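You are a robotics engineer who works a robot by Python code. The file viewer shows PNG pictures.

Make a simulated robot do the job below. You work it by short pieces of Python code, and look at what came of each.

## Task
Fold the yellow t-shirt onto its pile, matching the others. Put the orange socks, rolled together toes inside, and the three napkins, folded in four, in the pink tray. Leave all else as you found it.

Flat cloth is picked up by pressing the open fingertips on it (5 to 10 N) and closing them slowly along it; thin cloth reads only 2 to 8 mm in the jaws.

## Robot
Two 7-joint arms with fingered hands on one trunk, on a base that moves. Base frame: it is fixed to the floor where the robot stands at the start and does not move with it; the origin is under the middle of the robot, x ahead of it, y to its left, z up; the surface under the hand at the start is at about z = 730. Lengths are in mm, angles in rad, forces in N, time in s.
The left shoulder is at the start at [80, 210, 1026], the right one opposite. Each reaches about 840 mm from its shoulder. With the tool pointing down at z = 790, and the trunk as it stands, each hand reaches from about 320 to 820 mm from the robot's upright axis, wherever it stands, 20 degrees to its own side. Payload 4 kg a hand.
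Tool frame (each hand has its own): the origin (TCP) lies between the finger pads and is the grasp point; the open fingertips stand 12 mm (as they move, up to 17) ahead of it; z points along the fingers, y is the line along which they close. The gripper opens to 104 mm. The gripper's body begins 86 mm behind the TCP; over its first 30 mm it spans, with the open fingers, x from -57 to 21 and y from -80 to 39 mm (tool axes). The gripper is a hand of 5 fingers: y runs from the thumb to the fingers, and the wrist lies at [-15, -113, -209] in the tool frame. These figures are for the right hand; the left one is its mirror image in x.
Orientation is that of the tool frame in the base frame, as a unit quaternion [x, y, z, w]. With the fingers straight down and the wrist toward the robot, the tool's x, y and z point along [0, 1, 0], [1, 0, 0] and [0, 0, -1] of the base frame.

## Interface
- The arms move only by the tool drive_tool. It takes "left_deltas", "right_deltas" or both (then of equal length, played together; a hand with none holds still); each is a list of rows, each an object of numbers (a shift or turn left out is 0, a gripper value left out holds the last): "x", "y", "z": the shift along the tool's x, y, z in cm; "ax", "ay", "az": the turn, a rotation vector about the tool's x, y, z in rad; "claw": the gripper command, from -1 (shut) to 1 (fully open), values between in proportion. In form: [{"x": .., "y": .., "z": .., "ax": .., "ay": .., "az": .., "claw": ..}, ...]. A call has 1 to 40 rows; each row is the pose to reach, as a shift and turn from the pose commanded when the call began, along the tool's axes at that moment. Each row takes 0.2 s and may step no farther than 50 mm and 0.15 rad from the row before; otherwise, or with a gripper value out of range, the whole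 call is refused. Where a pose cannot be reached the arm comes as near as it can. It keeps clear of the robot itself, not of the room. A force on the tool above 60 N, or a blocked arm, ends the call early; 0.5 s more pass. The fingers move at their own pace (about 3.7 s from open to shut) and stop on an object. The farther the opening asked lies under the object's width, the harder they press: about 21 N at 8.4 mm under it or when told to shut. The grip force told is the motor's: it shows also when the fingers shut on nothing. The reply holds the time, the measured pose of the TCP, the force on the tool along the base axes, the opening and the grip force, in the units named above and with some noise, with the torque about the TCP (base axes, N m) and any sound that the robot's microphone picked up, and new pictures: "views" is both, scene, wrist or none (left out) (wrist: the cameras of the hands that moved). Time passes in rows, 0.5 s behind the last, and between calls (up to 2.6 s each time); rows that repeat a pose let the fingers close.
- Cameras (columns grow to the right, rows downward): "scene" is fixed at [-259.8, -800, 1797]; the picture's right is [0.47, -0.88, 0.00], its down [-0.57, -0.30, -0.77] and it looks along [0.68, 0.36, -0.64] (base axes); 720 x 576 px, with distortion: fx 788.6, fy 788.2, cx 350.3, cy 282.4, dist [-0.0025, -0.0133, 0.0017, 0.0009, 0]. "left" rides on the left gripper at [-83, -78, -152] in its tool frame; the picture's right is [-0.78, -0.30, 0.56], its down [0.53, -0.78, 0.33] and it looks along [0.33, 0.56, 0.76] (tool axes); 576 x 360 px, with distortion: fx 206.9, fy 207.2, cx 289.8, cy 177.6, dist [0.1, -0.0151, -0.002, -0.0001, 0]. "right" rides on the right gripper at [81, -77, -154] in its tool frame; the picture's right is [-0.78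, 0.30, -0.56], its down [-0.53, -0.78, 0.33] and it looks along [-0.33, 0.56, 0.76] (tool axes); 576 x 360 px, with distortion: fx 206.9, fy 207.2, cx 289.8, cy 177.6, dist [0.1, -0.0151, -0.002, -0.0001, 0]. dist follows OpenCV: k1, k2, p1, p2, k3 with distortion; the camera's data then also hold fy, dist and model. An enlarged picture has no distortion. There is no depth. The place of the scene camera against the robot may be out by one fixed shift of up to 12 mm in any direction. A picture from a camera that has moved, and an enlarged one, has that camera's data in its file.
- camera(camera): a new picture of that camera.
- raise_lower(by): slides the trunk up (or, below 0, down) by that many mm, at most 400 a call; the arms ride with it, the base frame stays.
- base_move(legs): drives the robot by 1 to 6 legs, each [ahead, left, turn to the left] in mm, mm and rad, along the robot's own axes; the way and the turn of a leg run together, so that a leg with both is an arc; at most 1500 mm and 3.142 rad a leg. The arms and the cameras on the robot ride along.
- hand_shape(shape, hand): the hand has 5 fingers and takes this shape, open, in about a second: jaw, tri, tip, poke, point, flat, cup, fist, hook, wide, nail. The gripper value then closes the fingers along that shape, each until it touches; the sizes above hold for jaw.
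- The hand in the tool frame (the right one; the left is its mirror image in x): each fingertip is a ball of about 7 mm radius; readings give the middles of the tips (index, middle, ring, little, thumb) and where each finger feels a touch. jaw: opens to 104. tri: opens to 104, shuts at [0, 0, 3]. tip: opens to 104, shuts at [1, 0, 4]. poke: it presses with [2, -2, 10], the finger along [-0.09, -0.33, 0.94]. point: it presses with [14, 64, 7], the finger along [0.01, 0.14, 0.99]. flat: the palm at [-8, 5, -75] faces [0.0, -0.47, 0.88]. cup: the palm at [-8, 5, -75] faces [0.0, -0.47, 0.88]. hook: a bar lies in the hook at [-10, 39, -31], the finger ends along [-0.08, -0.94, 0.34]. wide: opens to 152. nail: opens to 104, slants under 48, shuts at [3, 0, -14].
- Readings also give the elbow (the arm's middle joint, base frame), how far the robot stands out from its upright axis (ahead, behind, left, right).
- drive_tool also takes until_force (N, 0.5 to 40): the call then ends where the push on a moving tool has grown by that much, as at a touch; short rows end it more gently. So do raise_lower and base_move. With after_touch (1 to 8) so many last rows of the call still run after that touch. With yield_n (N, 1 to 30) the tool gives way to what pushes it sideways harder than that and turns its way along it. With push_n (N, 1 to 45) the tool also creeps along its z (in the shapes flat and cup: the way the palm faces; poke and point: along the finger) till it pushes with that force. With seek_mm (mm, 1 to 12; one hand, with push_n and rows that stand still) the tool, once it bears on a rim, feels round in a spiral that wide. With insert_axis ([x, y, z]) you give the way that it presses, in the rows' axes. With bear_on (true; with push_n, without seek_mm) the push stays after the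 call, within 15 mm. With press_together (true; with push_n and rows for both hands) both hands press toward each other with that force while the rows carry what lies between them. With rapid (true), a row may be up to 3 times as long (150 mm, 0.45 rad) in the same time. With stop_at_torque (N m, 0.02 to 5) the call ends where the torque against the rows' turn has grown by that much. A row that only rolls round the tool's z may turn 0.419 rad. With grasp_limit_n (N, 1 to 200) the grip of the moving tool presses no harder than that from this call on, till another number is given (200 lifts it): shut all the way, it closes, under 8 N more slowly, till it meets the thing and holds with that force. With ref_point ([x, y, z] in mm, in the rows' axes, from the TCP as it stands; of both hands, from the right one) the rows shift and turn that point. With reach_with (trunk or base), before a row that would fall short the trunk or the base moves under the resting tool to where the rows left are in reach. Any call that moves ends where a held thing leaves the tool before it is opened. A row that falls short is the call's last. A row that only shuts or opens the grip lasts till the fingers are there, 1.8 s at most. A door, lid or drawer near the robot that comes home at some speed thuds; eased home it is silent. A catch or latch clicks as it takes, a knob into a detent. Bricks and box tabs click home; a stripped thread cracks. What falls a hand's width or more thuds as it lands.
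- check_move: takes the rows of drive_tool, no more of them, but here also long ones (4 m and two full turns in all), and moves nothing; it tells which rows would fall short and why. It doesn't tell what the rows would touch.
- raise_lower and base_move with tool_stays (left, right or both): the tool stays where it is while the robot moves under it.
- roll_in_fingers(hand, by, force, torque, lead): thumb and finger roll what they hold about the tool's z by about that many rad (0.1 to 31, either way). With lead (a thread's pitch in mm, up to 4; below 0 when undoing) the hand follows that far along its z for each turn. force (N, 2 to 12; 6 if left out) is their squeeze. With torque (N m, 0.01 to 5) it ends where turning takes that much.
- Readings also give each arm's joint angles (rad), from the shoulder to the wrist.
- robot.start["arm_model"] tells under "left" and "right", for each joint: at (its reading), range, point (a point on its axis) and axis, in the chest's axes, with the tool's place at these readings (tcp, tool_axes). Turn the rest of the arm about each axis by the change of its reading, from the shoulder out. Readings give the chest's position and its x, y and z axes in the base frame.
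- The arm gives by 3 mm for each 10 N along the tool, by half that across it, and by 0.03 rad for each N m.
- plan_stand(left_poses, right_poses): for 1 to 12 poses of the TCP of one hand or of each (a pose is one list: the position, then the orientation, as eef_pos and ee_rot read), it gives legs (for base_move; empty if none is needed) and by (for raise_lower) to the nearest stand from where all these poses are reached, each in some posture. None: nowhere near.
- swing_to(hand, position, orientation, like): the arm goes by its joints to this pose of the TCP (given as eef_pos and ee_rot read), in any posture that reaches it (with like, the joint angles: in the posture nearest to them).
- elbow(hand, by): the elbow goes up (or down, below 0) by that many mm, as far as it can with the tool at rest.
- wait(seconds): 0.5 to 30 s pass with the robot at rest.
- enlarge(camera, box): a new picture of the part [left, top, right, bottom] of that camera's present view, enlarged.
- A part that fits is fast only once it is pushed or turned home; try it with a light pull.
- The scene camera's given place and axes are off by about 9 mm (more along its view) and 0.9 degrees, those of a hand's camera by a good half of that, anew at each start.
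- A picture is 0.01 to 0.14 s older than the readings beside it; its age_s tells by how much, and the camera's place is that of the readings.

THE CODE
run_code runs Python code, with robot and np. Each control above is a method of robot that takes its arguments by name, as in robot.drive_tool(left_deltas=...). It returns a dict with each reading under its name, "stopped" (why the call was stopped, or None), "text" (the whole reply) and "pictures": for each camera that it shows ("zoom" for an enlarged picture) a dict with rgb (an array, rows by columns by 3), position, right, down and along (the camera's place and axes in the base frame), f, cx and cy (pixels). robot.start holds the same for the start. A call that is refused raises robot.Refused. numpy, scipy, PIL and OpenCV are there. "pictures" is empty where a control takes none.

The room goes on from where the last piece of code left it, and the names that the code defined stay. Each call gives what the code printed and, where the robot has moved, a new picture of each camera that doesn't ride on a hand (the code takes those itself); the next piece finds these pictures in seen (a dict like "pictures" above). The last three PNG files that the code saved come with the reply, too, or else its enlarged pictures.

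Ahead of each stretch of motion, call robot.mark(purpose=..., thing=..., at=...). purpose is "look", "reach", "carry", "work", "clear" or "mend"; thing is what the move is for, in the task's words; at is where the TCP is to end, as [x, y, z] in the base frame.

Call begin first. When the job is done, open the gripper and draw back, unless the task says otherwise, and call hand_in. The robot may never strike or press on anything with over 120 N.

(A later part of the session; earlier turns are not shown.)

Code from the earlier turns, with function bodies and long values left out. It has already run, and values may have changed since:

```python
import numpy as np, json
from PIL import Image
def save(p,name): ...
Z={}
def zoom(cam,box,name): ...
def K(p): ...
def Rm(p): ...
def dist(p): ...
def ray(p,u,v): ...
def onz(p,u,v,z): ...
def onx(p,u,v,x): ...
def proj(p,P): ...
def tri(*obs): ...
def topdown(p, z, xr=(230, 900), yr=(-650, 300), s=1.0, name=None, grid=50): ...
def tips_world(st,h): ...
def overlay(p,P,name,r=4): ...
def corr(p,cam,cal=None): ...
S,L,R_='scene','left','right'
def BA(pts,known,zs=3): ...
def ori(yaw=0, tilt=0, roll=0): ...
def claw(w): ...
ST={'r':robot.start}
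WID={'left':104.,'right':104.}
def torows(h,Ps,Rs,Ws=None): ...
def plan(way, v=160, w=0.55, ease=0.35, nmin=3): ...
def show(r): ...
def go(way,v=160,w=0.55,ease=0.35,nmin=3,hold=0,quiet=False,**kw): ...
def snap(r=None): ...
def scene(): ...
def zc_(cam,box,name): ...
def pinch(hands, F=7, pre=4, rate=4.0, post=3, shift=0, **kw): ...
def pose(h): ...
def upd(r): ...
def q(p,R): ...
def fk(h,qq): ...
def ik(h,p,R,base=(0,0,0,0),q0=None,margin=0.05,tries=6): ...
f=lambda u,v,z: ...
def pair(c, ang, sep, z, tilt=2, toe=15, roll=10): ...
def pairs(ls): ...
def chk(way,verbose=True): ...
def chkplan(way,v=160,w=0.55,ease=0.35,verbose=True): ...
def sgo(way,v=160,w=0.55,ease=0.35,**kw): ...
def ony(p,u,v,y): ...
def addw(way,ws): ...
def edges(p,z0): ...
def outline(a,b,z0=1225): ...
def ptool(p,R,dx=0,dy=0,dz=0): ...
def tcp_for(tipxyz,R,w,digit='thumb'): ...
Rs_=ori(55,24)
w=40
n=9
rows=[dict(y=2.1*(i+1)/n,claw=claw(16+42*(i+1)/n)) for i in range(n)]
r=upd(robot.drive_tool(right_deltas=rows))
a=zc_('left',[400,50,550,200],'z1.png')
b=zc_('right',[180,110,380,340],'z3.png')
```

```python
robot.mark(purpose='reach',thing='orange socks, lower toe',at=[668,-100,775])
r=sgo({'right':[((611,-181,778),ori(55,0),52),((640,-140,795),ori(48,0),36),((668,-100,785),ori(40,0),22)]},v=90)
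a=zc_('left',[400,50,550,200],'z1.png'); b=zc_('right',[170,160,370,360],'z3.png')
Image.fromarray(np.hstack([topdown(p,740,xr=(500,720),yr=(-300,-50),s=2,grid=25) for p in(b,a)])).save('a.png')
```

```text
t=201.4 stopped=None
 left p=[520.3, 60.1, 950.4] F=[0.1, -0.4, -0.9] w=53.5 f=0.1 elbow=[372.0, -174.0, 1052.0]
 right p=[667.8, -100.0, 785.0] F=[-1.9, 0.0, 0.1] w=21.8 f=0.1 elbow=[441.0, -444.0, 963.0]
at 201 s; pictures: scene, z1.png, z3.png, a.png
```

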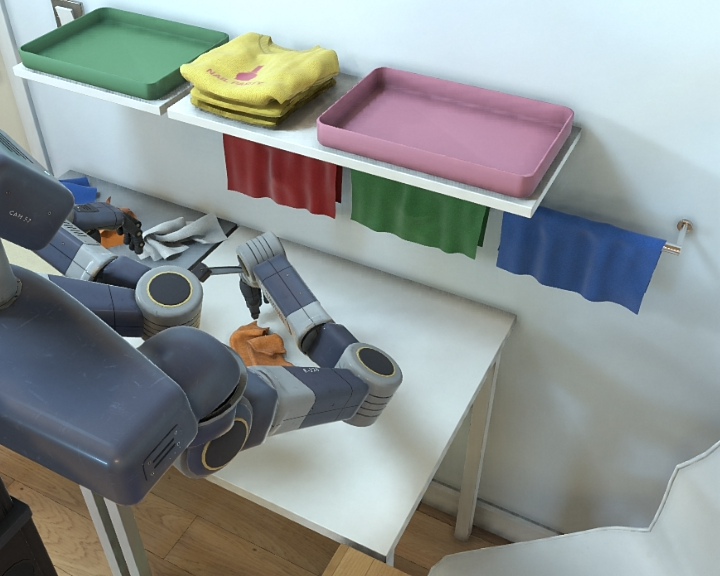

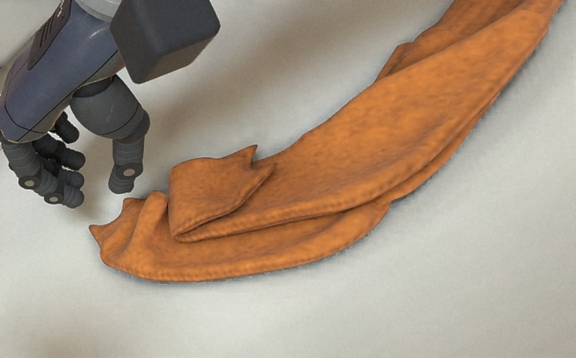

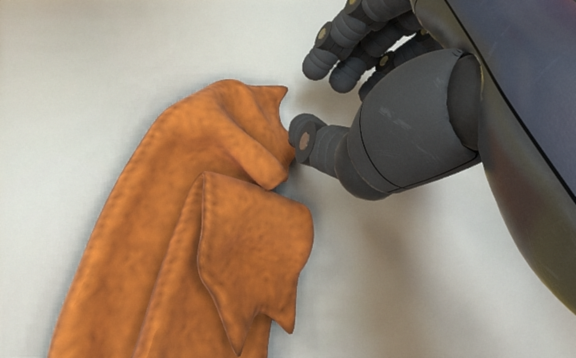

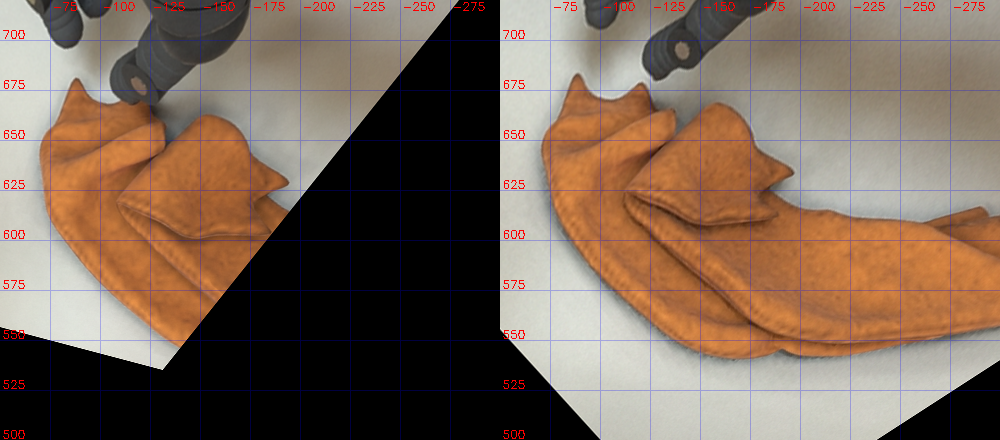

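```python
r=sgo({'right':[((673,-96,752),ori(27,0),20)]},v=60,quiet=True)
r=pinch(['right'],F=6,pre=5,shift=-7,rate=3.5)
zc_('left',[400,50,550,200],'z1.png')
if r['right_gripper_width']>2.0:
    robot.mark(purpose='work',thing='orange socks, roll from the toes',at=[612,-155,764])
    r=sgo({'right':[((660,-104,768),ori(35,10)),((643,-120,786),ori(45,26)),((626,-139,782),ori(54,40)),((612,-155,764),ori(58,48))]},v=60,w=0.6)
zc_('left',[400,50,550,200],'z2.png'); zc_('right',[170,130,370,330],'z3.png');
```

```text
t=206.0 stopped=None
 left p=[520.2, 60.0, 950.4] F=[0.6, -1.5, -1.8] w=53.5 f=0.0 elbow=[372.0, -174.0, 1051.0]
 right p=[668.6, -98.9, 740.7] F=[0.2, 0.5, 5.8] w=6.4 f=20.8 elbow=[431.0, -430.0, 940.0]
t=207.1 stopped=stopped in row 4 (right hand): the held thing left the tool; the commanded pose is now the measured one
 left p=[520.1, 59.7, 950.8] F=[0.2, -2.3, -2.5] w=53.5 f=0.1 elbow=[373.0, -174.0, 1052.0]
 right p=[658.2, -104.9, 766.1] F=[1.2, 0.5, -1.2] w=0.0 f=0.0 elbow=[405.0, -468.0, 925.0]
  ! right off by 68.2 mm 0.768 rad
at 207 s; pictures: scene, z1.png, z2.png, z3.png
```

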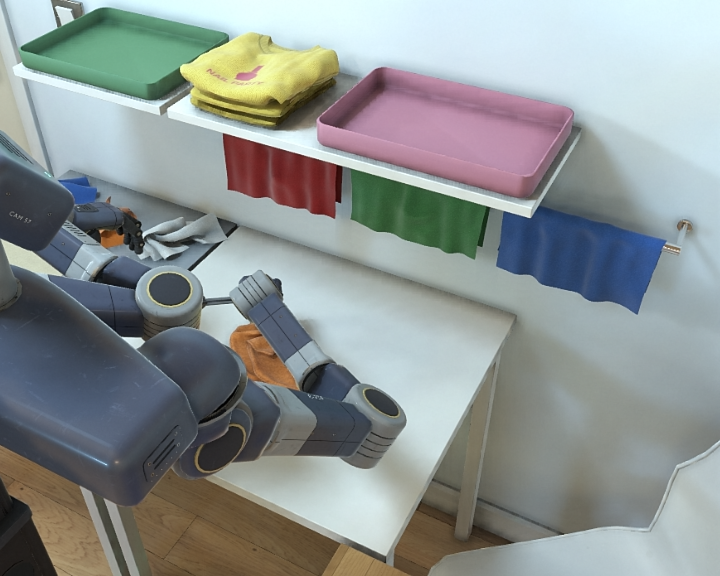

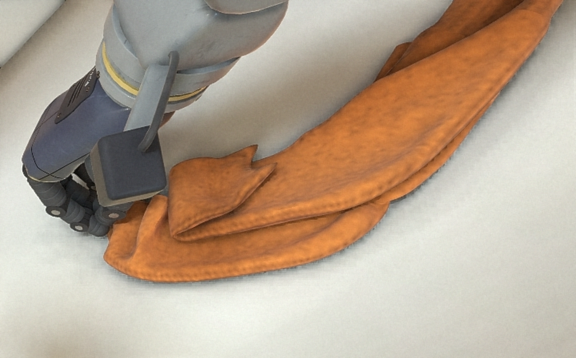

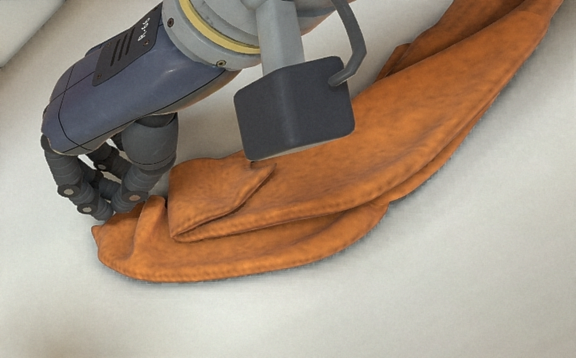

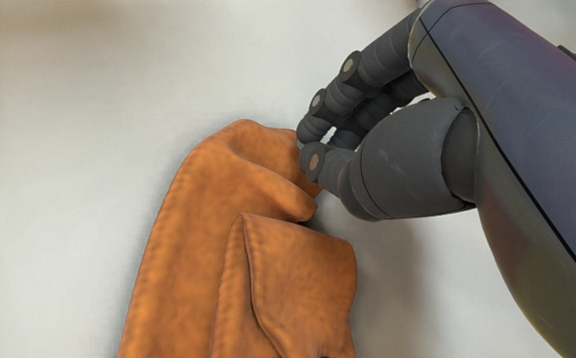

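```python
WID['right']=0.
robot.mark(purpose='mend',thing='orange socks, lower toe',at=[646,-100,742])
r=sgo({'right':[((659,-98,772),ori(26,3),30),((659,-95,753),ori(22,0),38)]},v=60,quiet=True)
r=pinch(['right'],F=6,pre=5,shift=-15,rate=4)
zc_('left',[400,50,550,200],'z1.png')
if r['right_gripper_width']>2.0:
    robot.mark(purpose='work',thing='orange socks, roll from the toes',at=[620,-140,768])
    r=sgo({'right':[((641,-106,764),ori(30,10)),((632,-121,775),ori(45,26)),((620,-140,768),ori(55,42))]},v=55,w=0.6)
zc_('left',[400,50,550,200],'z2.png'); zc_('right',[170,130,370,330],'z3.png');
```

```text
t=213.5 stopped=None
 left p=[520.0, 60.1, 950.6] F=[0.3, -1.9, -2.4] w=53.5 f=0.1 elbow=[373.0, -174.0, 1052.0]
 right p=[645.8, -100.2, 742.1] F=[-0.4, 0.0, 6.2] w=8.8 f=20.9 elbow=[419.0, -430.0, 924.0]
t=216.9 stopped=None
 left p=[520.3, 59.7, 950.5] F=[-0.2, -2.3, -1.5] w=53.5 f=0.1 elbow=[372.0, -174.0, 1052.0]
 right p=[620.3, -139.4, 767.4] F=[-1.3, 0.1, 0.1] w=1.8 f=20.9 elbow=[338.0, -565.0, 942.0]
at 217 s; pictures: scene, z1.png, z2.png, z3.png
```

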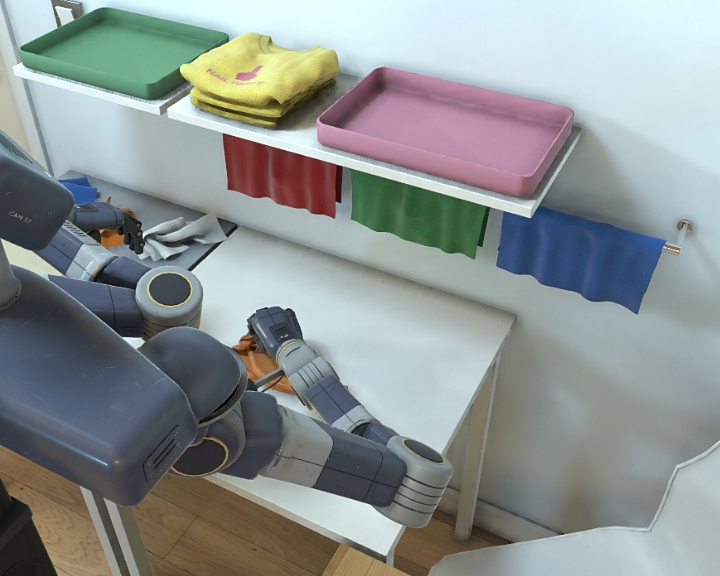

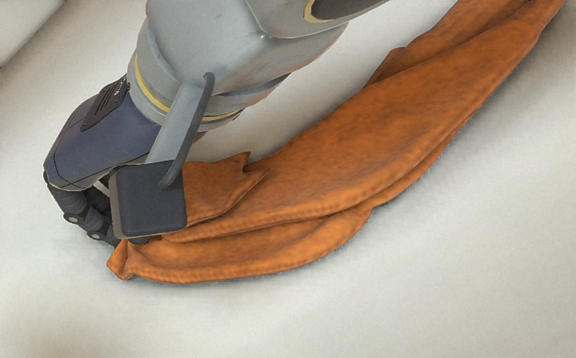

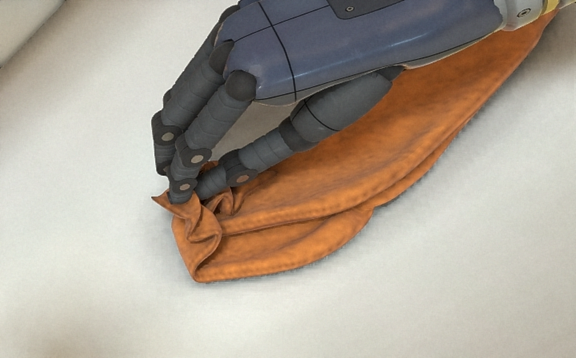

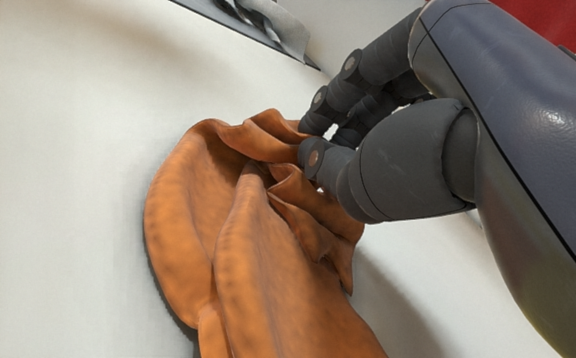

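```python
r=sgo({'right':[((611,-155,768),ori(58,40)),((604,-168,761),ori(60,32))]},v=45,w=0.6)
zc_('left',[400,50,550,200],'z1.png')
u=np.array([np.cos(np.radians(62)),np.sin(np.radians(62)),0]); f0=np.array([610,-157,759.])
Ra=ori(62,14)
r=sgo({'right':[(tcp_for(f0,Ra,22,'f'),Ra,22),(tcp_for(f0-u*25+[0,0,-1],Ra,22,'f'),Ra,22),(tcp_for(f0-u*35+[0,0,12],Ra,26,'f'),Ra,26),(tcp_for(f0-u*25+[0,0,50],Ra,40,'f'),Ra,40)]},v=55,w=0.6)
a=zc_('left',[400,50,550,200],'z2.png'); b=zc_('right',[170,130,370,330],'z3.png')
```

```text
t=218.4 stopped=None
 left p=[520.3, 59.6, 950.5] F=[-0.3, -2.2, -1.3] w=53.5 f=0.1 elbow=[372.0, -174.0, 1052.0]
 right p=[604.4, -168.3, 760.8] F=[-1.3, 1.2, 0.7] w=1.8 f=21.2 elbow=[372.0, -583.0, 1016.0]
t=221.3 stopped=None
 left p=[520.4, 59.7, 950.5] F=[0.1, -2.1, -1.3] w=53.5 f=0.0 elbow=[372.0, -174.0, 1052.0]
 right p=[583.5, -202.5, 806.2] F=[-0.6, 0.2, -0.5] w=39.4 f=0.0 elbow=[415.0, -541.0, 1191.0]
at 221 s; pictures: scene, z1.png, z2.png, z3.png
```

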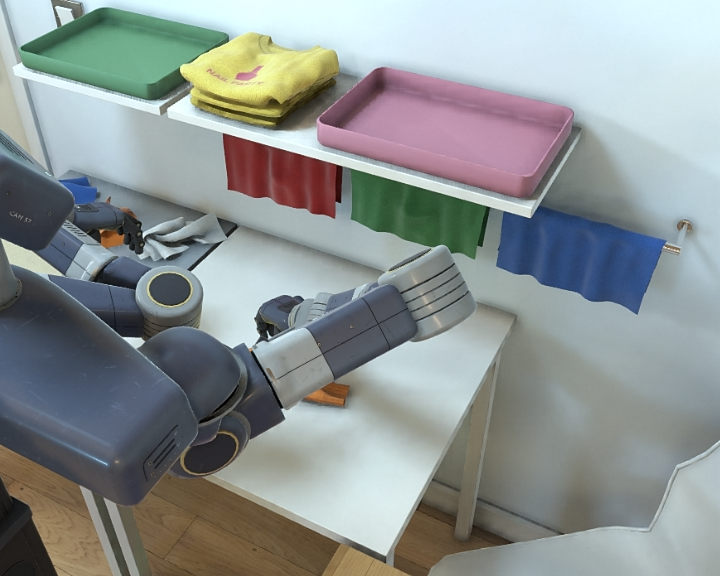

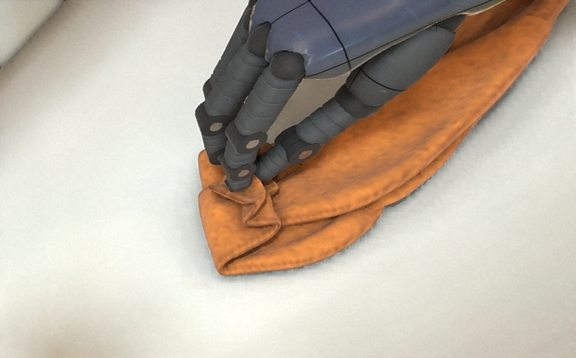

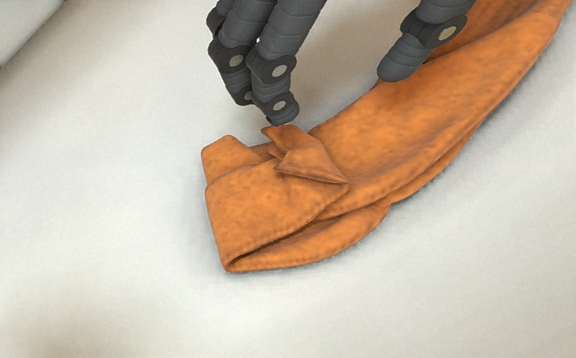

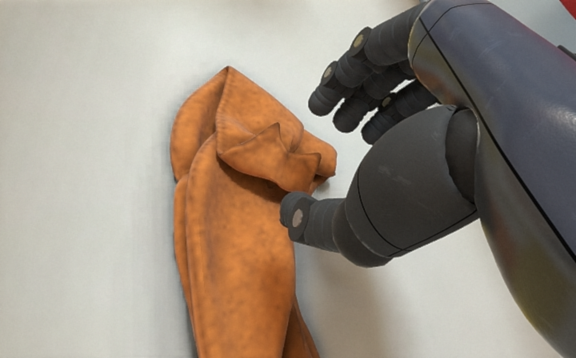

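```python
a=zc_('left',[420,0,576,190],'z2.png'); b=zc_('right',[190,130,370,360],'z3.png')
Image.fromarray(np.hstack([topdown(p,744,xr=(500,700),yr=(-380,-70),s=1.7,grid=25) for p in(b,a)])).save('a.png')
```

```text
at 221 s; pictures: z2.png, z3.png, a.png
```

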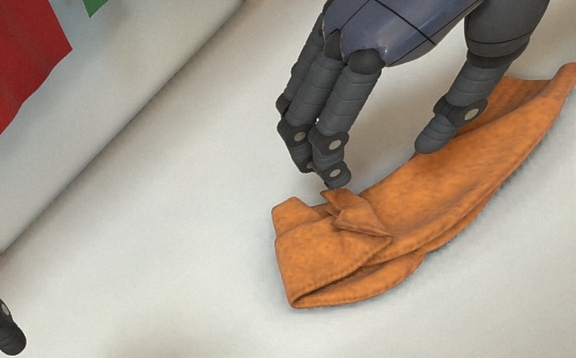

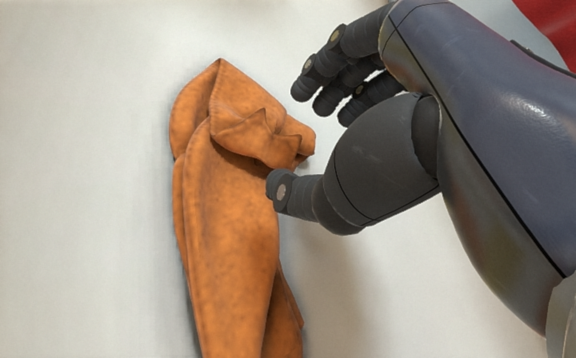

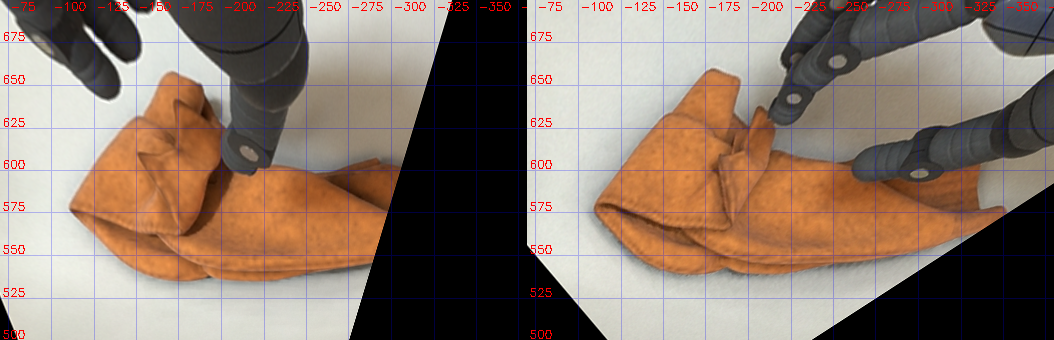

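```python
robot.mark(purpose='reach',thing='orange socks, rear edge of the roll',at=[608,-147,748])
r=sgo({'right':[((603,-158,795),ori(55,-3),37),((608,-147,758),ori(53,-7),37)]},v=80,quiet=True)
r=pinch(['right'],F=7,pre=6,shift=-14,rate=4); print(r['right_fingertips'])
zc_('left',[420,0,576,190],'z1.png')
if r['right_gripper_width']>4.0:
    robot.mark(purpose='work',thing='orange socks, roll from the toes',at=[580,-215,768])
    r=sgo({'right':[((596,-165,768),ori(58,6)),((588,-186,783),ori(70,24)),((582,-205,780),ori(81,38)),((580,-216,769),ori(86,45))]},v=55,w=0.6)
zc_('left',[420,0,576,190],'z2.png'); zc_('right',[170,130,370,330],'z3.png');
```

```text
right hand would fall short: row 4, 5, 8 (row 4: the arm would meet the robot's body; short by 5.0 mm and 0.035 rad; another posture of the arm reaches the last pose; with reach_with the robot looks for a place from which the rows are in reach)
Traceback (most recent call last):
  File "code86", line 3, in <module>
    r=sgo({'right':[((603,-158,795),ori(55,-3),37),((608,-147,758),ori(53,-7),37)]},v=80,quiet=True)
  File "code42", line 8, in sgo
    if not chkplan(way,v,w,ease): raise RuntimeError('not in reach')
                                  ^^^^^^^^^^^^^^^^^^^^^^^^^^^^^^^^^^
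RuntimeError: not in reach
at 221 s; pictures: scene
```

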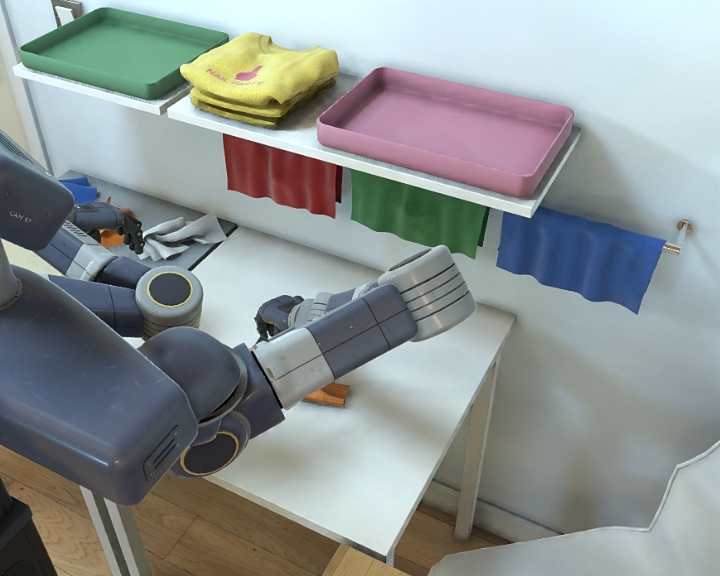

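```python
print(ST['r']['right_joint angles'])
robot.mark(purpose='reach',thing='orange socks, rear edge of the roll',at=[608,-147,748])
r=upd(robot.elbow(hand='right',by=-230)); show(r); print(r['right_joint angles'])
print(chk({'right':[((603,-158,795),ori(55,-3)),((608,-147,745),ori(53,-7)),((596,-165,768),ori(58,6)),((588,-186,783),ori(70,24)),((582,-205,780),ori(81,38)),((580,-216,769),ori(86,45))]}))
```

```text
[0.62, 1.815, -2.307, 1.756, 0.852, 0.11, 0.81]
t=224.0 stopped=None
 left p=[520.2, 59.3, 950.6] F=[0.7, -1.9, -1.8] w=53.5 f=0.0 elbow=[372.0, -174.0, 1052.0]
 right p=[583.6, -203.0, 806.2] F=[-0.3, -0.2, -0.1] w=39.4 f=0.1 elbow=[386.0, -590.0, 1107.0]
[0.801, 1.546, -2.018, 1.756, -1.375, 0.262, 2.779]
OK
True
at 224 s; pictures: scene
```

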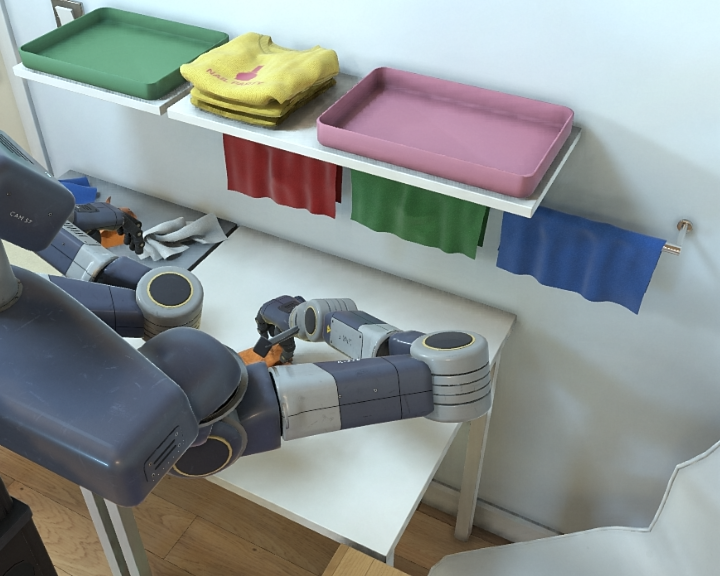

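```python
r=ST['r']; cp=np.array(r['chest position']); qn=np.array(r['right_joint angles'])
bs=(cp[0],cp[1],0,cp[2]-1024)
tgt=np.array([603,-158,815.]); Rt=ori(55,-3)
for q0 in ([1.0,1.0,-1.2,1.3,1.2,-1.2,-0.5],[0.9,1.3,-1.6,1.4,1.7,-0.8,-0.3]):
    e,qq,el=ik('right',tgt,Rt,bs,q0=q0); print(e,qq,el)
    P=np.array([fk('right',qn+(qq-qn)*s)[0]+cp for s in np.linspace(0,1,11)]); print(P.round()[::2].tolist(),P[:,2].min())
```

```text
0.0 [ 0.48  1.01 -1.27  1.6   1.   -1.24 -0.01] [ 404. -494.  941.]
[[583.0, -202.0, 808.0], [639.0, -125.0, 904.0], [706.0, -127.0, 961.0], [740.0, -163.0, 937.0], [704.0, -177.0, 866.0], [604.0, -158.0, 818.0]] 808.0005524655311
0.0 [ 0.52  1.4  -1.68  1.6   1.3  -0.88  0.18] [ 438. -525. 1057.]
[[583.0, -202.0, 808.0], [623.0, -146.0, 871.0], [676.0, -138.0, 907.0], [706.0, -156.0, 894.0], [683.0, -169.0, 849.0], [602.0, -158.0, 816.0]] 808.0005524655311
at 224 s; pictures: none, as the robot has not moved
```

```python
r=sgo({'right':[((603,-158,795),ori(55,-3),37),((608,-147,758),ori(53,-7),37)]},v=80,quiet=True); print(r['right_joint angles'])
r=pinch(['right'],F=7,pre=6,shift=-14,rate=4); print(r['right_fingertips'])
zc_('left',[420,0,576,190],'z1.png')
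if r['right_gripper_width']>4.0:
    robot.mark(purpose='work',thing='orange socks, roll from the toes',at=[580,-215,768])
    r=sgo({'right':[((596,-165,768),ori(58,6)),((588,-186,783),ori(70,24)),((582,-205,780),ori(81,38)),((580,-216,769),ori(86,45))]},v=55,w=0.6); print(r['right_joint angles'])
zc_('left',[420,0,576,190],'z2.png'); zc_('right',[170,130,370,330],'z3.png');
```

```text
! right off by 44.1 mm 0.142 rad
[0.241, 1.963, -2.449, 1.628, -0.934, 0.096, 3.018]
t=230.0 stopped=None
 left p=[520.3, 60.1, 950.4] F=[1.1, -1.7, -1.7] w=53.5 f=0.0 elbow=[373.0, -174.0, 1051.0]
 right p=[593.3, -174.8, 778.0] F=[-0.6, 0.7, 1.0] w=0.0 f=21.2 elbow=[454.0, -440.0, 1227.0]
[[6.7, 5.0, 4.0], [-10.6, 3.8, 2.6], [-28.1, 0.5, 1.3], [-42.7, 3.1, -11.7], [-0.3, -4.4, 0.8]]
at 230 s; pictures: scene, z1.png, z2.png, z3.png
```

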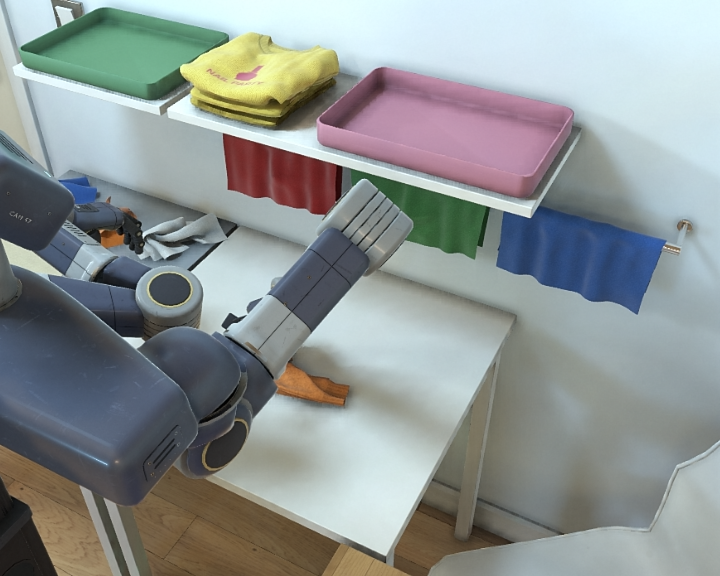

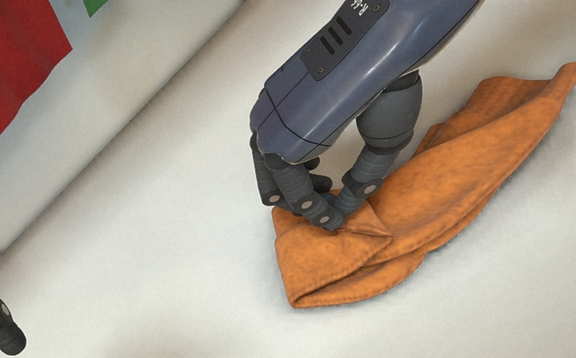

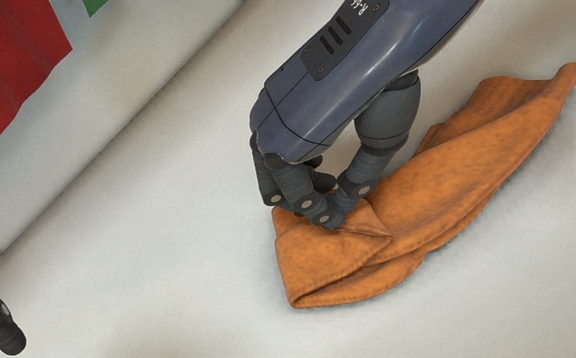

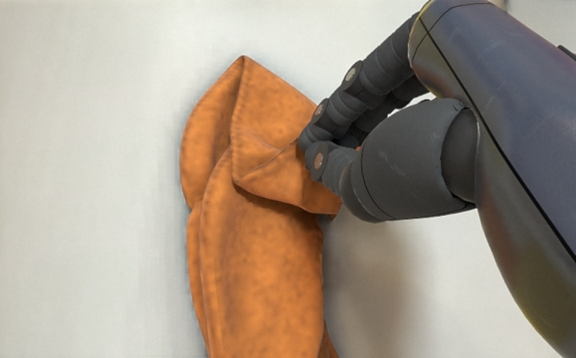

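```python
def sgo(way,v=160,w=0.55,ease=0.35,tol=8,**kw):
    if not chkplan(way,v,w,ease): raise RuntimeError('not in reach')
    r=go(way,v,w,ease,**kw)
    for h,wp in way.items():
        tg=[q_[0] for q_ in wp if q_[0] is not None]
        if tg and not r['stopped'] and np.linalg.norm(np.array(r[h+'_eef_pos'])-np.array(tg[-1]))>tol:
            print([l for l in r['text'].split('\n') if 'reach' in l]); raise RuntimeError('fell short')
    if r['stopped']: raise RuntimeError(r['stopped'])
    return r
r=ST['r']; cp=np.array(r['chest position']); qn=np.array(r['right_joint angles']); bs=(cp[0],cp[1],0,cp[2]-1024)
tgt=np.array([605,-152,800.]); Rt=ori(54,-5)
for q0 in ([1.0,1.0,-1.2,1.3,1.2,-1.2,-0.5],[0.9,1.3,-1.6,1.4,1.7,-0.8,-0.3]):
    e,qq,el=ik('right',tgt,Rt,bs,q0=q0); print(e,qq,el)
    F=[fk('right',qn+(qq-qn)*s) for s in np.linspace(0,1,11)]; P=np.array([f[0]+cp for f in F]); print(P.round()[::2].tolist(),P[:,2].min())
```

```text
0.0 [ 0.44  1.   -1.29  1.55  0.97 -1.24  0.02] [ 409. -484.  940.]
[[593.0, -174.0, 780.0], [615.0, -70.0, 827.0], [665.0, -49.0, 871.0], [697.0, -88.0, 866.0], [674.0, -133.0, 825.0], [605.0, -152.0, 798.0]] 780.0295459715389
0.0 [ 0.47  1.38 -1.7   1.55  1.28 -0.89  0.21] [ 445. -512. 1053.]
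[[593.0, -174.0, 780.0], [620.0, -110.0, 813.0], [662.0, -97.0, 838.0], [684.0, -121.0, 834.0], [663.0, -148.0, 810.0], [604.0, -151.0, 798.0]] 780.0295459715389
at 230 s; pictures: none, as the robot has not moved
```

```python
robot.mark(purpose='mend',thing='orange socks, arm posture for rolling',at=[605,-152,800])
r=upd(robot.swing_to(hand='right',position=[605,-152,800],orientation=list(map(float,ori(54,-5).as_quat())),like=[0.44,1.0,-1.29,1.55,0.97,-1.24,0.02])); show(r); print(r['right_joint angles'])
WID['right']=0.
robot.mark(purpose='reach',thing='orange socks, rear edge of the roll',at=[608,-147,748])
r=sgo({'right':[((607,-149,782),ori(53,-7),34),((608,-147,758),ori(53,-7),37)]},v=60); print(r['right_joint angles'])
a=zc_('left',[420,0,576,190],'z2.png'); b=zc_('right',[170,130,370,330],'z3.png');
```

```text
t=234.1 stopped=None
 left p=[520.3, 60.0, 950.4] F=[-0.4, -1.9, -1.0] w=53.5 f=0.0 elbow=[373.0, -174.0, 1051.0]
 right p=[605.0, -151.6, 800.1] F=[0.0, 1.5, -0.3] w=0.0 f=3.0 elbow=[405.0, -480.0, 930.9]
[0.424, 0.974, -1.244, 1.559, 0.944, -1.269, 0.002]
t=237.1 stopped=None
 left p=[520.3, 60.0, 950.4] F=[-0.4, -1.9, -1.1] w=53.5 f=0.0 elbow=[373.0, -174.0, 1051.0]
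 right p=[608.3, -147.5, 757.9] F=[-1.1, 0.6, -1.7] w=35.6 f=0.0 elbow=[400.0, -469.0, 918.0]
[0.389, 0.92, -1.283, 1.475, 0.873, -1.213, 0.007]
at 237 s; pictures: scene, z2.png, z3.png
```

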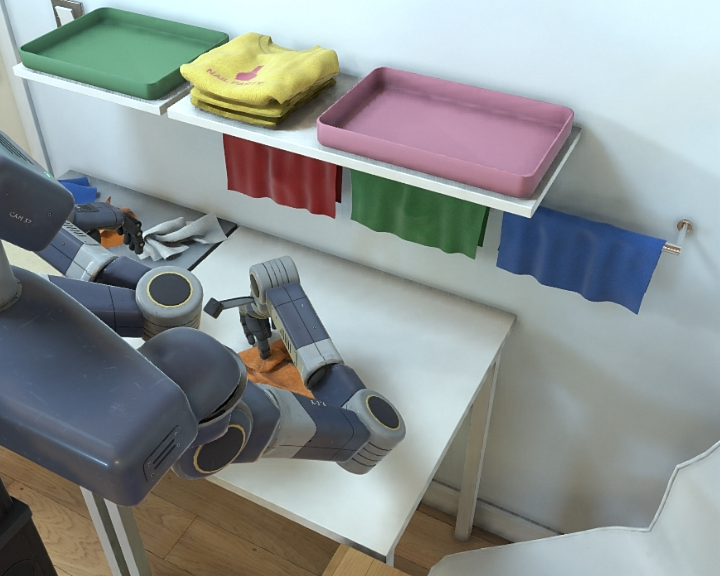

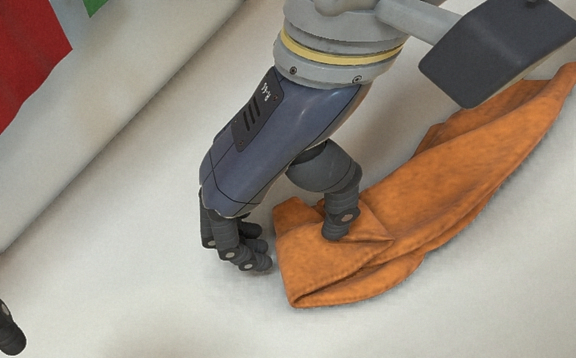

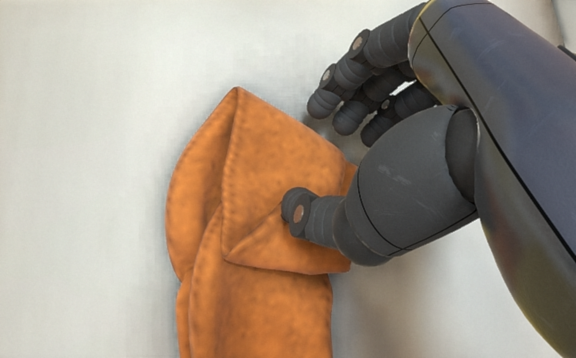

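```python
r=pinch(['right'],F=7,pre=6,shift=-14,rate=4); print(r['right_fingertips'])
zc_('left',[420,0,576,190],'z1.png')
if r['right_gripper_width']>4.0:
    robot.mark(purpose='work',thing='orange socks, roll from the toes',at=[580,-215,768])
    r=sgo({'right':[((596,-165,768),ori(60,4)),((588,-186,783),ori(74,20)),((582,-205,780),ori(84,34)),((580,-217,769),ori(88,42))]},v=55,w=0.6); print(r['right_joint angles'])
zc_('left',[420,0,576,190],'z2.png'); zc_('right',[170,130,370,330],'z3.png');
```

```text
t=241.0 stopped=None
 left p=[520.0, 60.1, 950.6] F=[-0.2, -1.5, -2.2] w=53.5 f=0.2 elbow=[373.0, -174.0, 1051.0]
 right p=[599.1, -160.0, 744.2] F=[0.3, 2.1, 7.2] w=13.0 f=21.0 elbow=[384.0, -478.0, 907.0]
[[7.3, 14.8, 4.2], [-11.2, 13.2, 3.1], [-27.7, 9.2, 0.7], [-42.5, 9.9, -12.2], [2.2, -4.2, -1.5]]
t=243.9 stopped=None
 left p=[520.3, 59.7, 950.5] F=[-0.3, -1.4, -2.3] w=53.5 f=0.0 elbow=[373.0, -174.0, 1051.0]
 right p=[579.1, -218.1, 769.7] F=[-1.4, 1.2, 1.2] w=7.0 f=21.3 elbow=[290.0, -495.0, 855.0]
[0.819, 0.618, -1.091, 1.175, 1.923, -1.388, -1.599]
at 244 s; pictures: scene, z1.png, z2.png, z3.png
```

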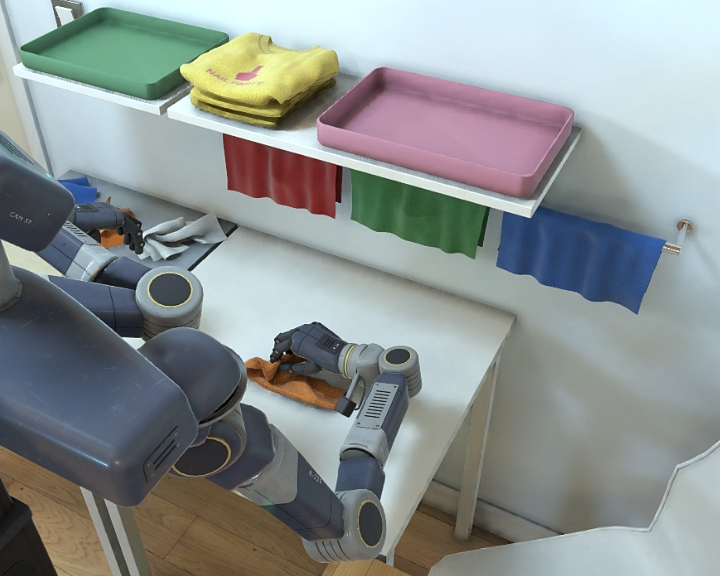

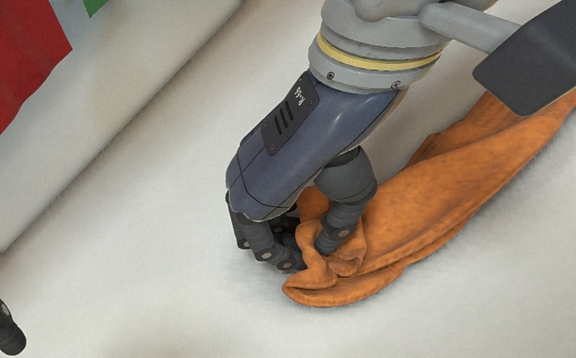

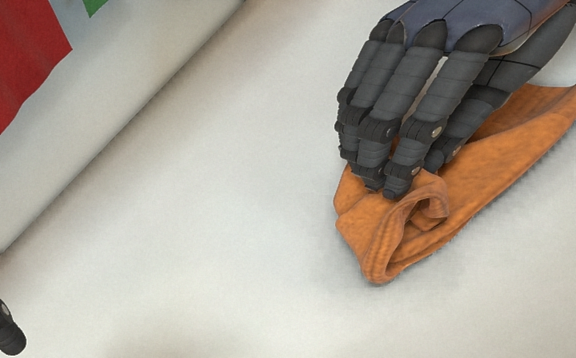

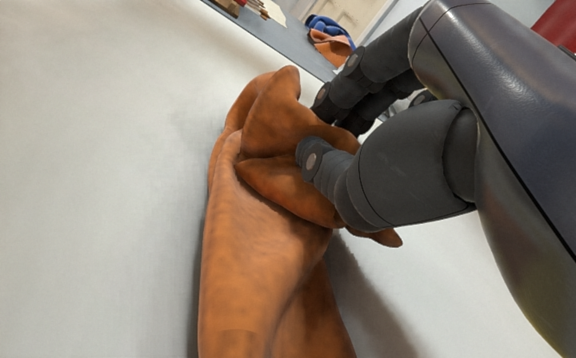

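```python
zc_('scene',[235,325,355,421],'z1.png'); zc_('left',[490,60,576,160],'z2.png'); zc_('right',[250,190,340,290],'z3.png');
```

```text
at 244 s; pictures: z1.png, z2.png, z3.png
```

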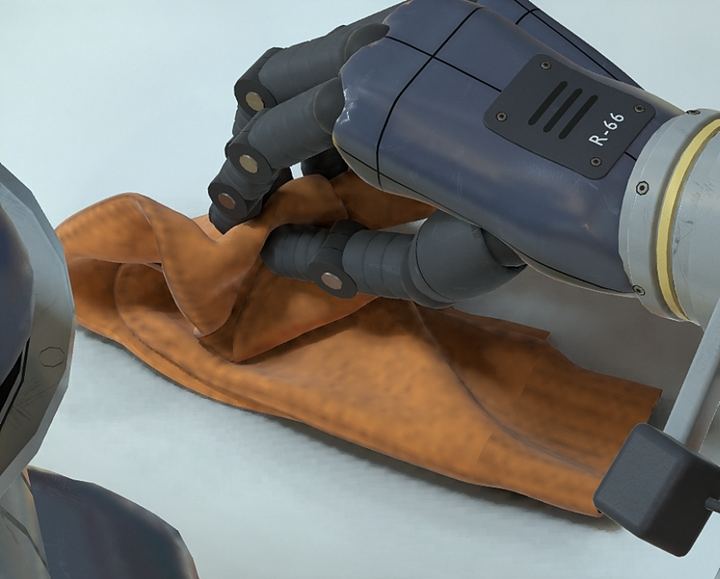

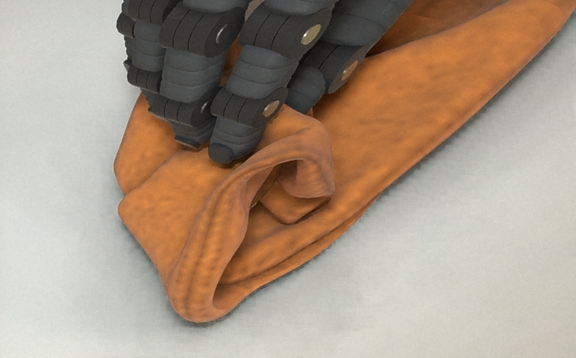

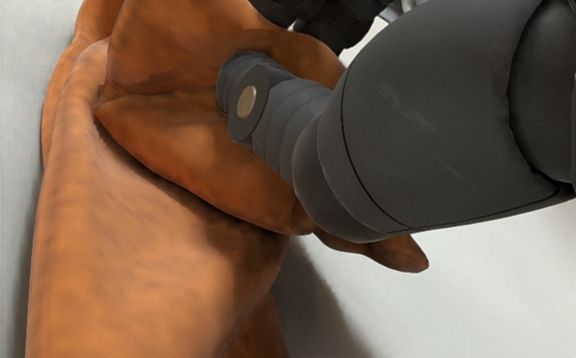

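```python
Ra=ori(88,25); f0=np.array([580,-212,764.])
r=sgo({'right':[((580,-222,763),ori(88,34)),(tcp_for(f0,Ra,24,'f'),Ra,24),(tcp_for(f0+[0,-14,10],Ra,34,'f'),Ra,34),((578,-232,812),ori(86,8),44)]},v=55,w=0.6)
a=zc_('left',[440,0,576,170],'z2.png'); b=zc_('right',[170,150,380,360],'z3.png')
Image.fromarray(np.hstack([topdown(p,748,xr=(500,700),yr=(-380,-120),s=1.8,grid=25) for p in(b,a)])).save('a.png')
```

```text
t=247.2 stopped=None
 left p=[520.3, 59.6, 950.5] F=[-1.2, -1.0, -2.5] w=53.5 f=0.1 elbow=[372.0, -174.0, 1052.0]
 right p=[578.5, -232.2, 811.5] F=[-0.9, -0.1, -0.1] w=43.6 f=0.1 elbow=[344.0, -542.0, 921.0]
at 247 s; pictures: scene, z2.png, z3.png, a.png
```

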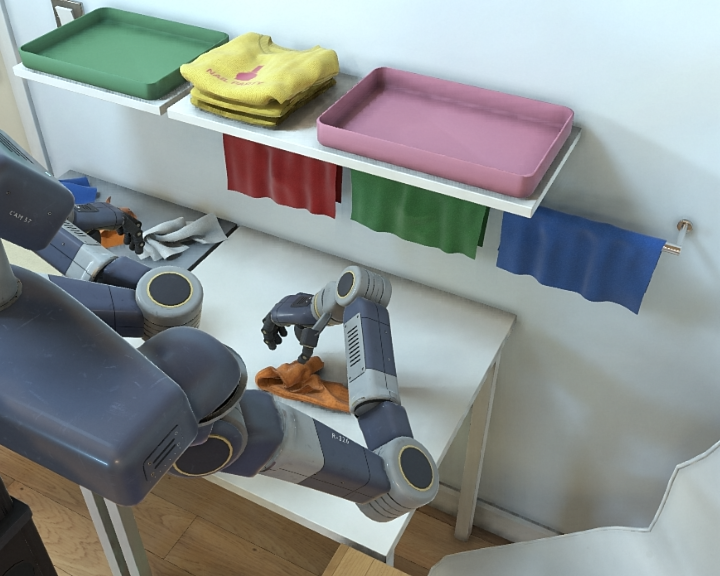

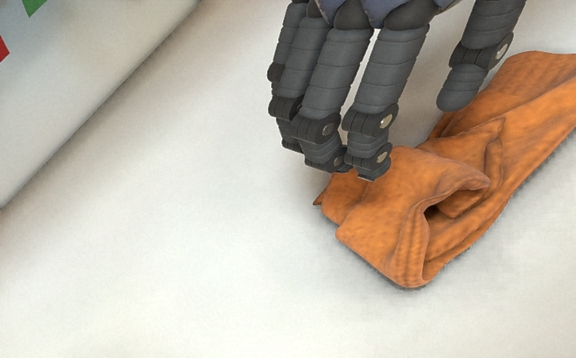

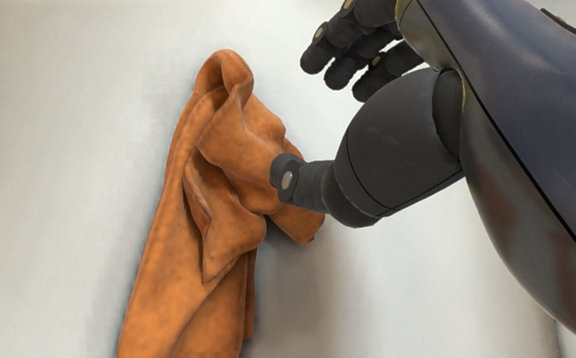

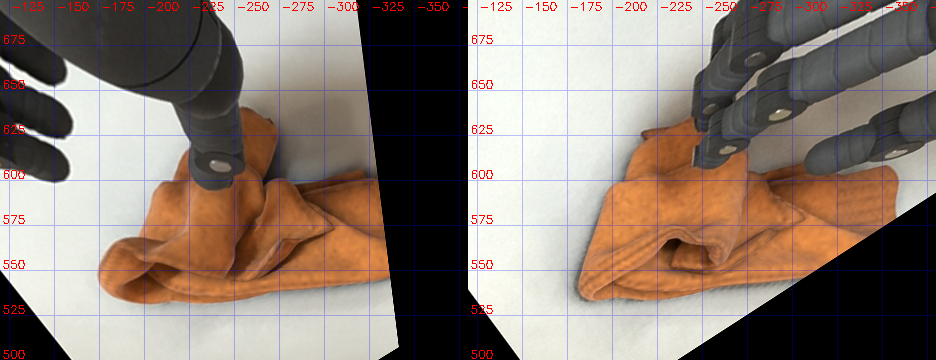

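```python
zc_('scene',[245,335,355,423],'z1.png'); zc_('left',[500,10,576,145],'z2.png'); zc_('right',[195,170,315,330],'z3.png');
```

```text
at 247 s; pictures: z1.png, z2.png, z3.png
```

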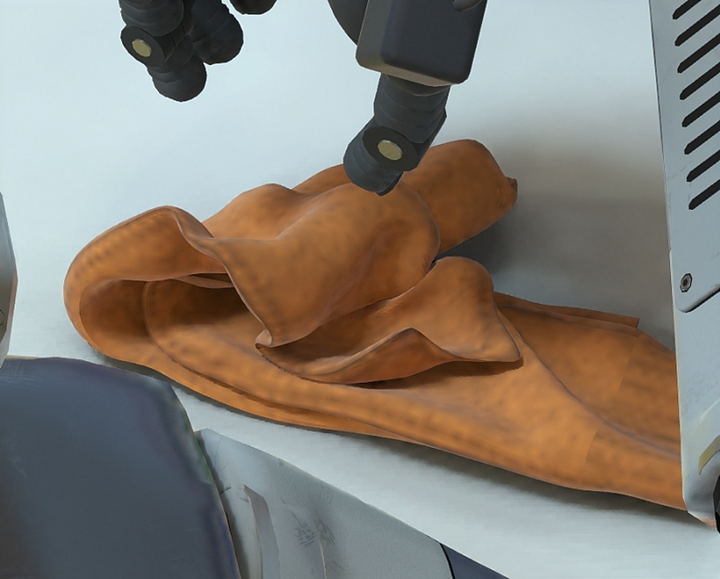

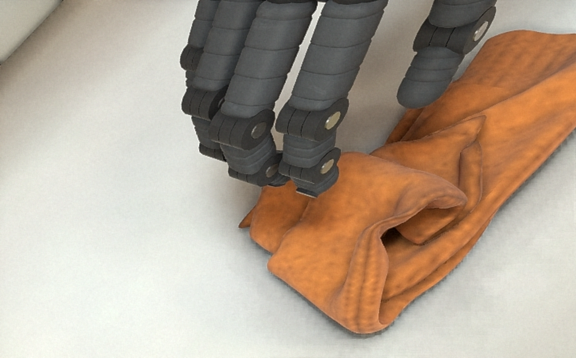

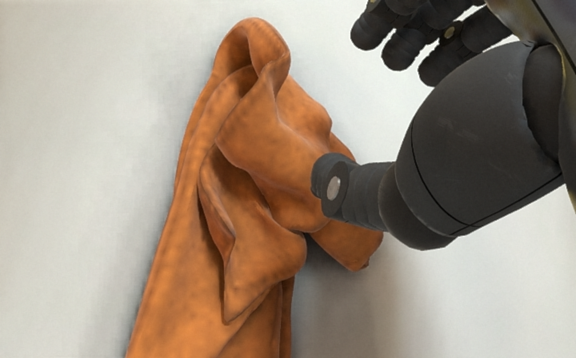

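```python
z=Z['z1.png']
print('B cuff far',onz(z,638,322,736).round(),'tipB',tri((z,521,358),(Z['z3.png'],226,322)),onz(z,470,260,755).round(),'A near edge',onz(z,680,510,738).round())
lc=zc_('left',[520,0,576,70],'z2.png'); 
for uv in ((0,0),): pass
Image.fromarray(np.hstack([topdown(p,738,xr=(510,660),yr=(-390,-240),s=3,grid=25) for p in(z,corr(robot.camera(camera='left')['pictures']['left'],L))])).save('a.png')
```

```text
B cuff far [ 615. -320.  736.] tipB (array([ 571.4, -306.9,  756.6]), [1.2, 1.2]) [ 599. -277.  755.] A near edge [ 559. -363.  738.]
at 247 s; pictures: z2.png, a.png
```

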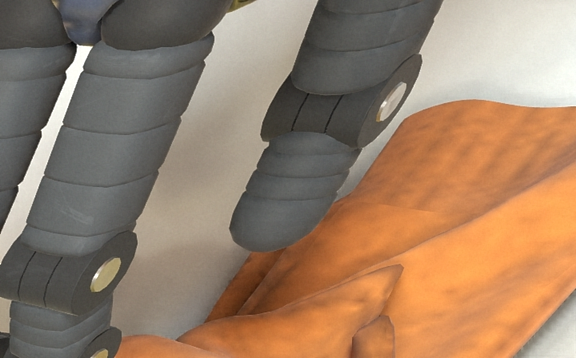

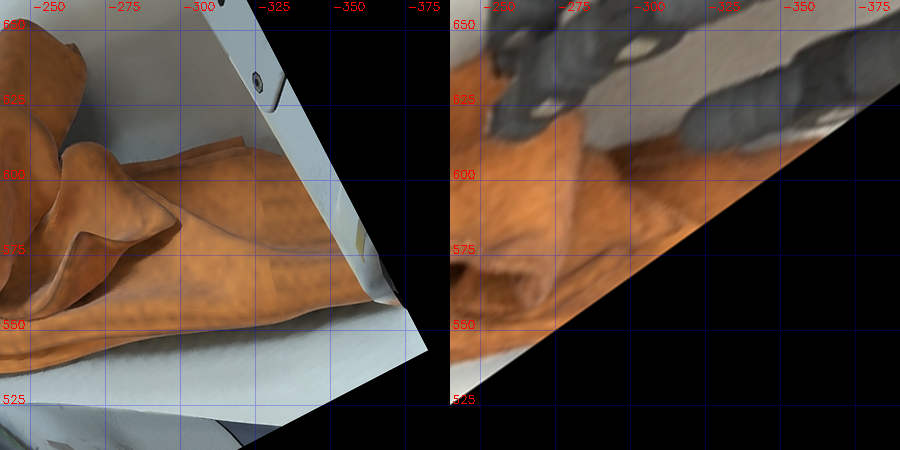

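```python
robot.mark(purpose='mend',thing='orange socks, take the upper sock by its cuff',at=[582,-352,743])
r=sgo({'right':[((580,-320,815),ori(55,3),36),((582,-350,790),ori(37,0),32),((582,-352,756),ori(35,0),32)]},v=130,w=0.65,quiet=True)
r=pinch(['right'],F=6,pre=6); zc_('right',[150,100,380,340],'z3.png')
if r['right_gripper_width']>3:
    robot.mark(purpose='mend',thing='orange socks, lift the upper sock out',at=[560,-300,1045])
    r=sgo({'right':[((578,-335,830),ori(38,3)),((568,-305,940),ori(45,10)),((560,-300,1045),ori(50,18))]},v=110,ease=0.5,hold=3)
zc_('scene',[210,190,450,450],'z1.png'); zc_('left',[380,0,576,220],'z2.png');
```

```text
t=254.1 stopped=None
 left p=[519.9, 59.8, 950.7] F=[-0.7, -1.9, -2.0] w=53.5 f=0.1 elbow=[372.0, -174.0, 1051.0]
 right p=[581.5, -351.2, 742.1] F=[-2.1, 2.9, 6.5] w=5.5 f=21.0 elbow=[231.0, -550.0, 875.0]
t=259.0 stopped=None
 left p=[520.3, 59.4, 950.6] F=[0.2, -0.4, -0.9] w=53.5 f=0.2 elbow=[373.0, -174.0, 1051.0]
 right p=[561.2, -298.9, 1043.8] F=[0.1, 0.6, -1.5] w=0.0 f=20.9 elbow=[332.0, -601.0, 991.0]
at 259 s; pictures: scene, z3.png, z1.png, z2.png
```

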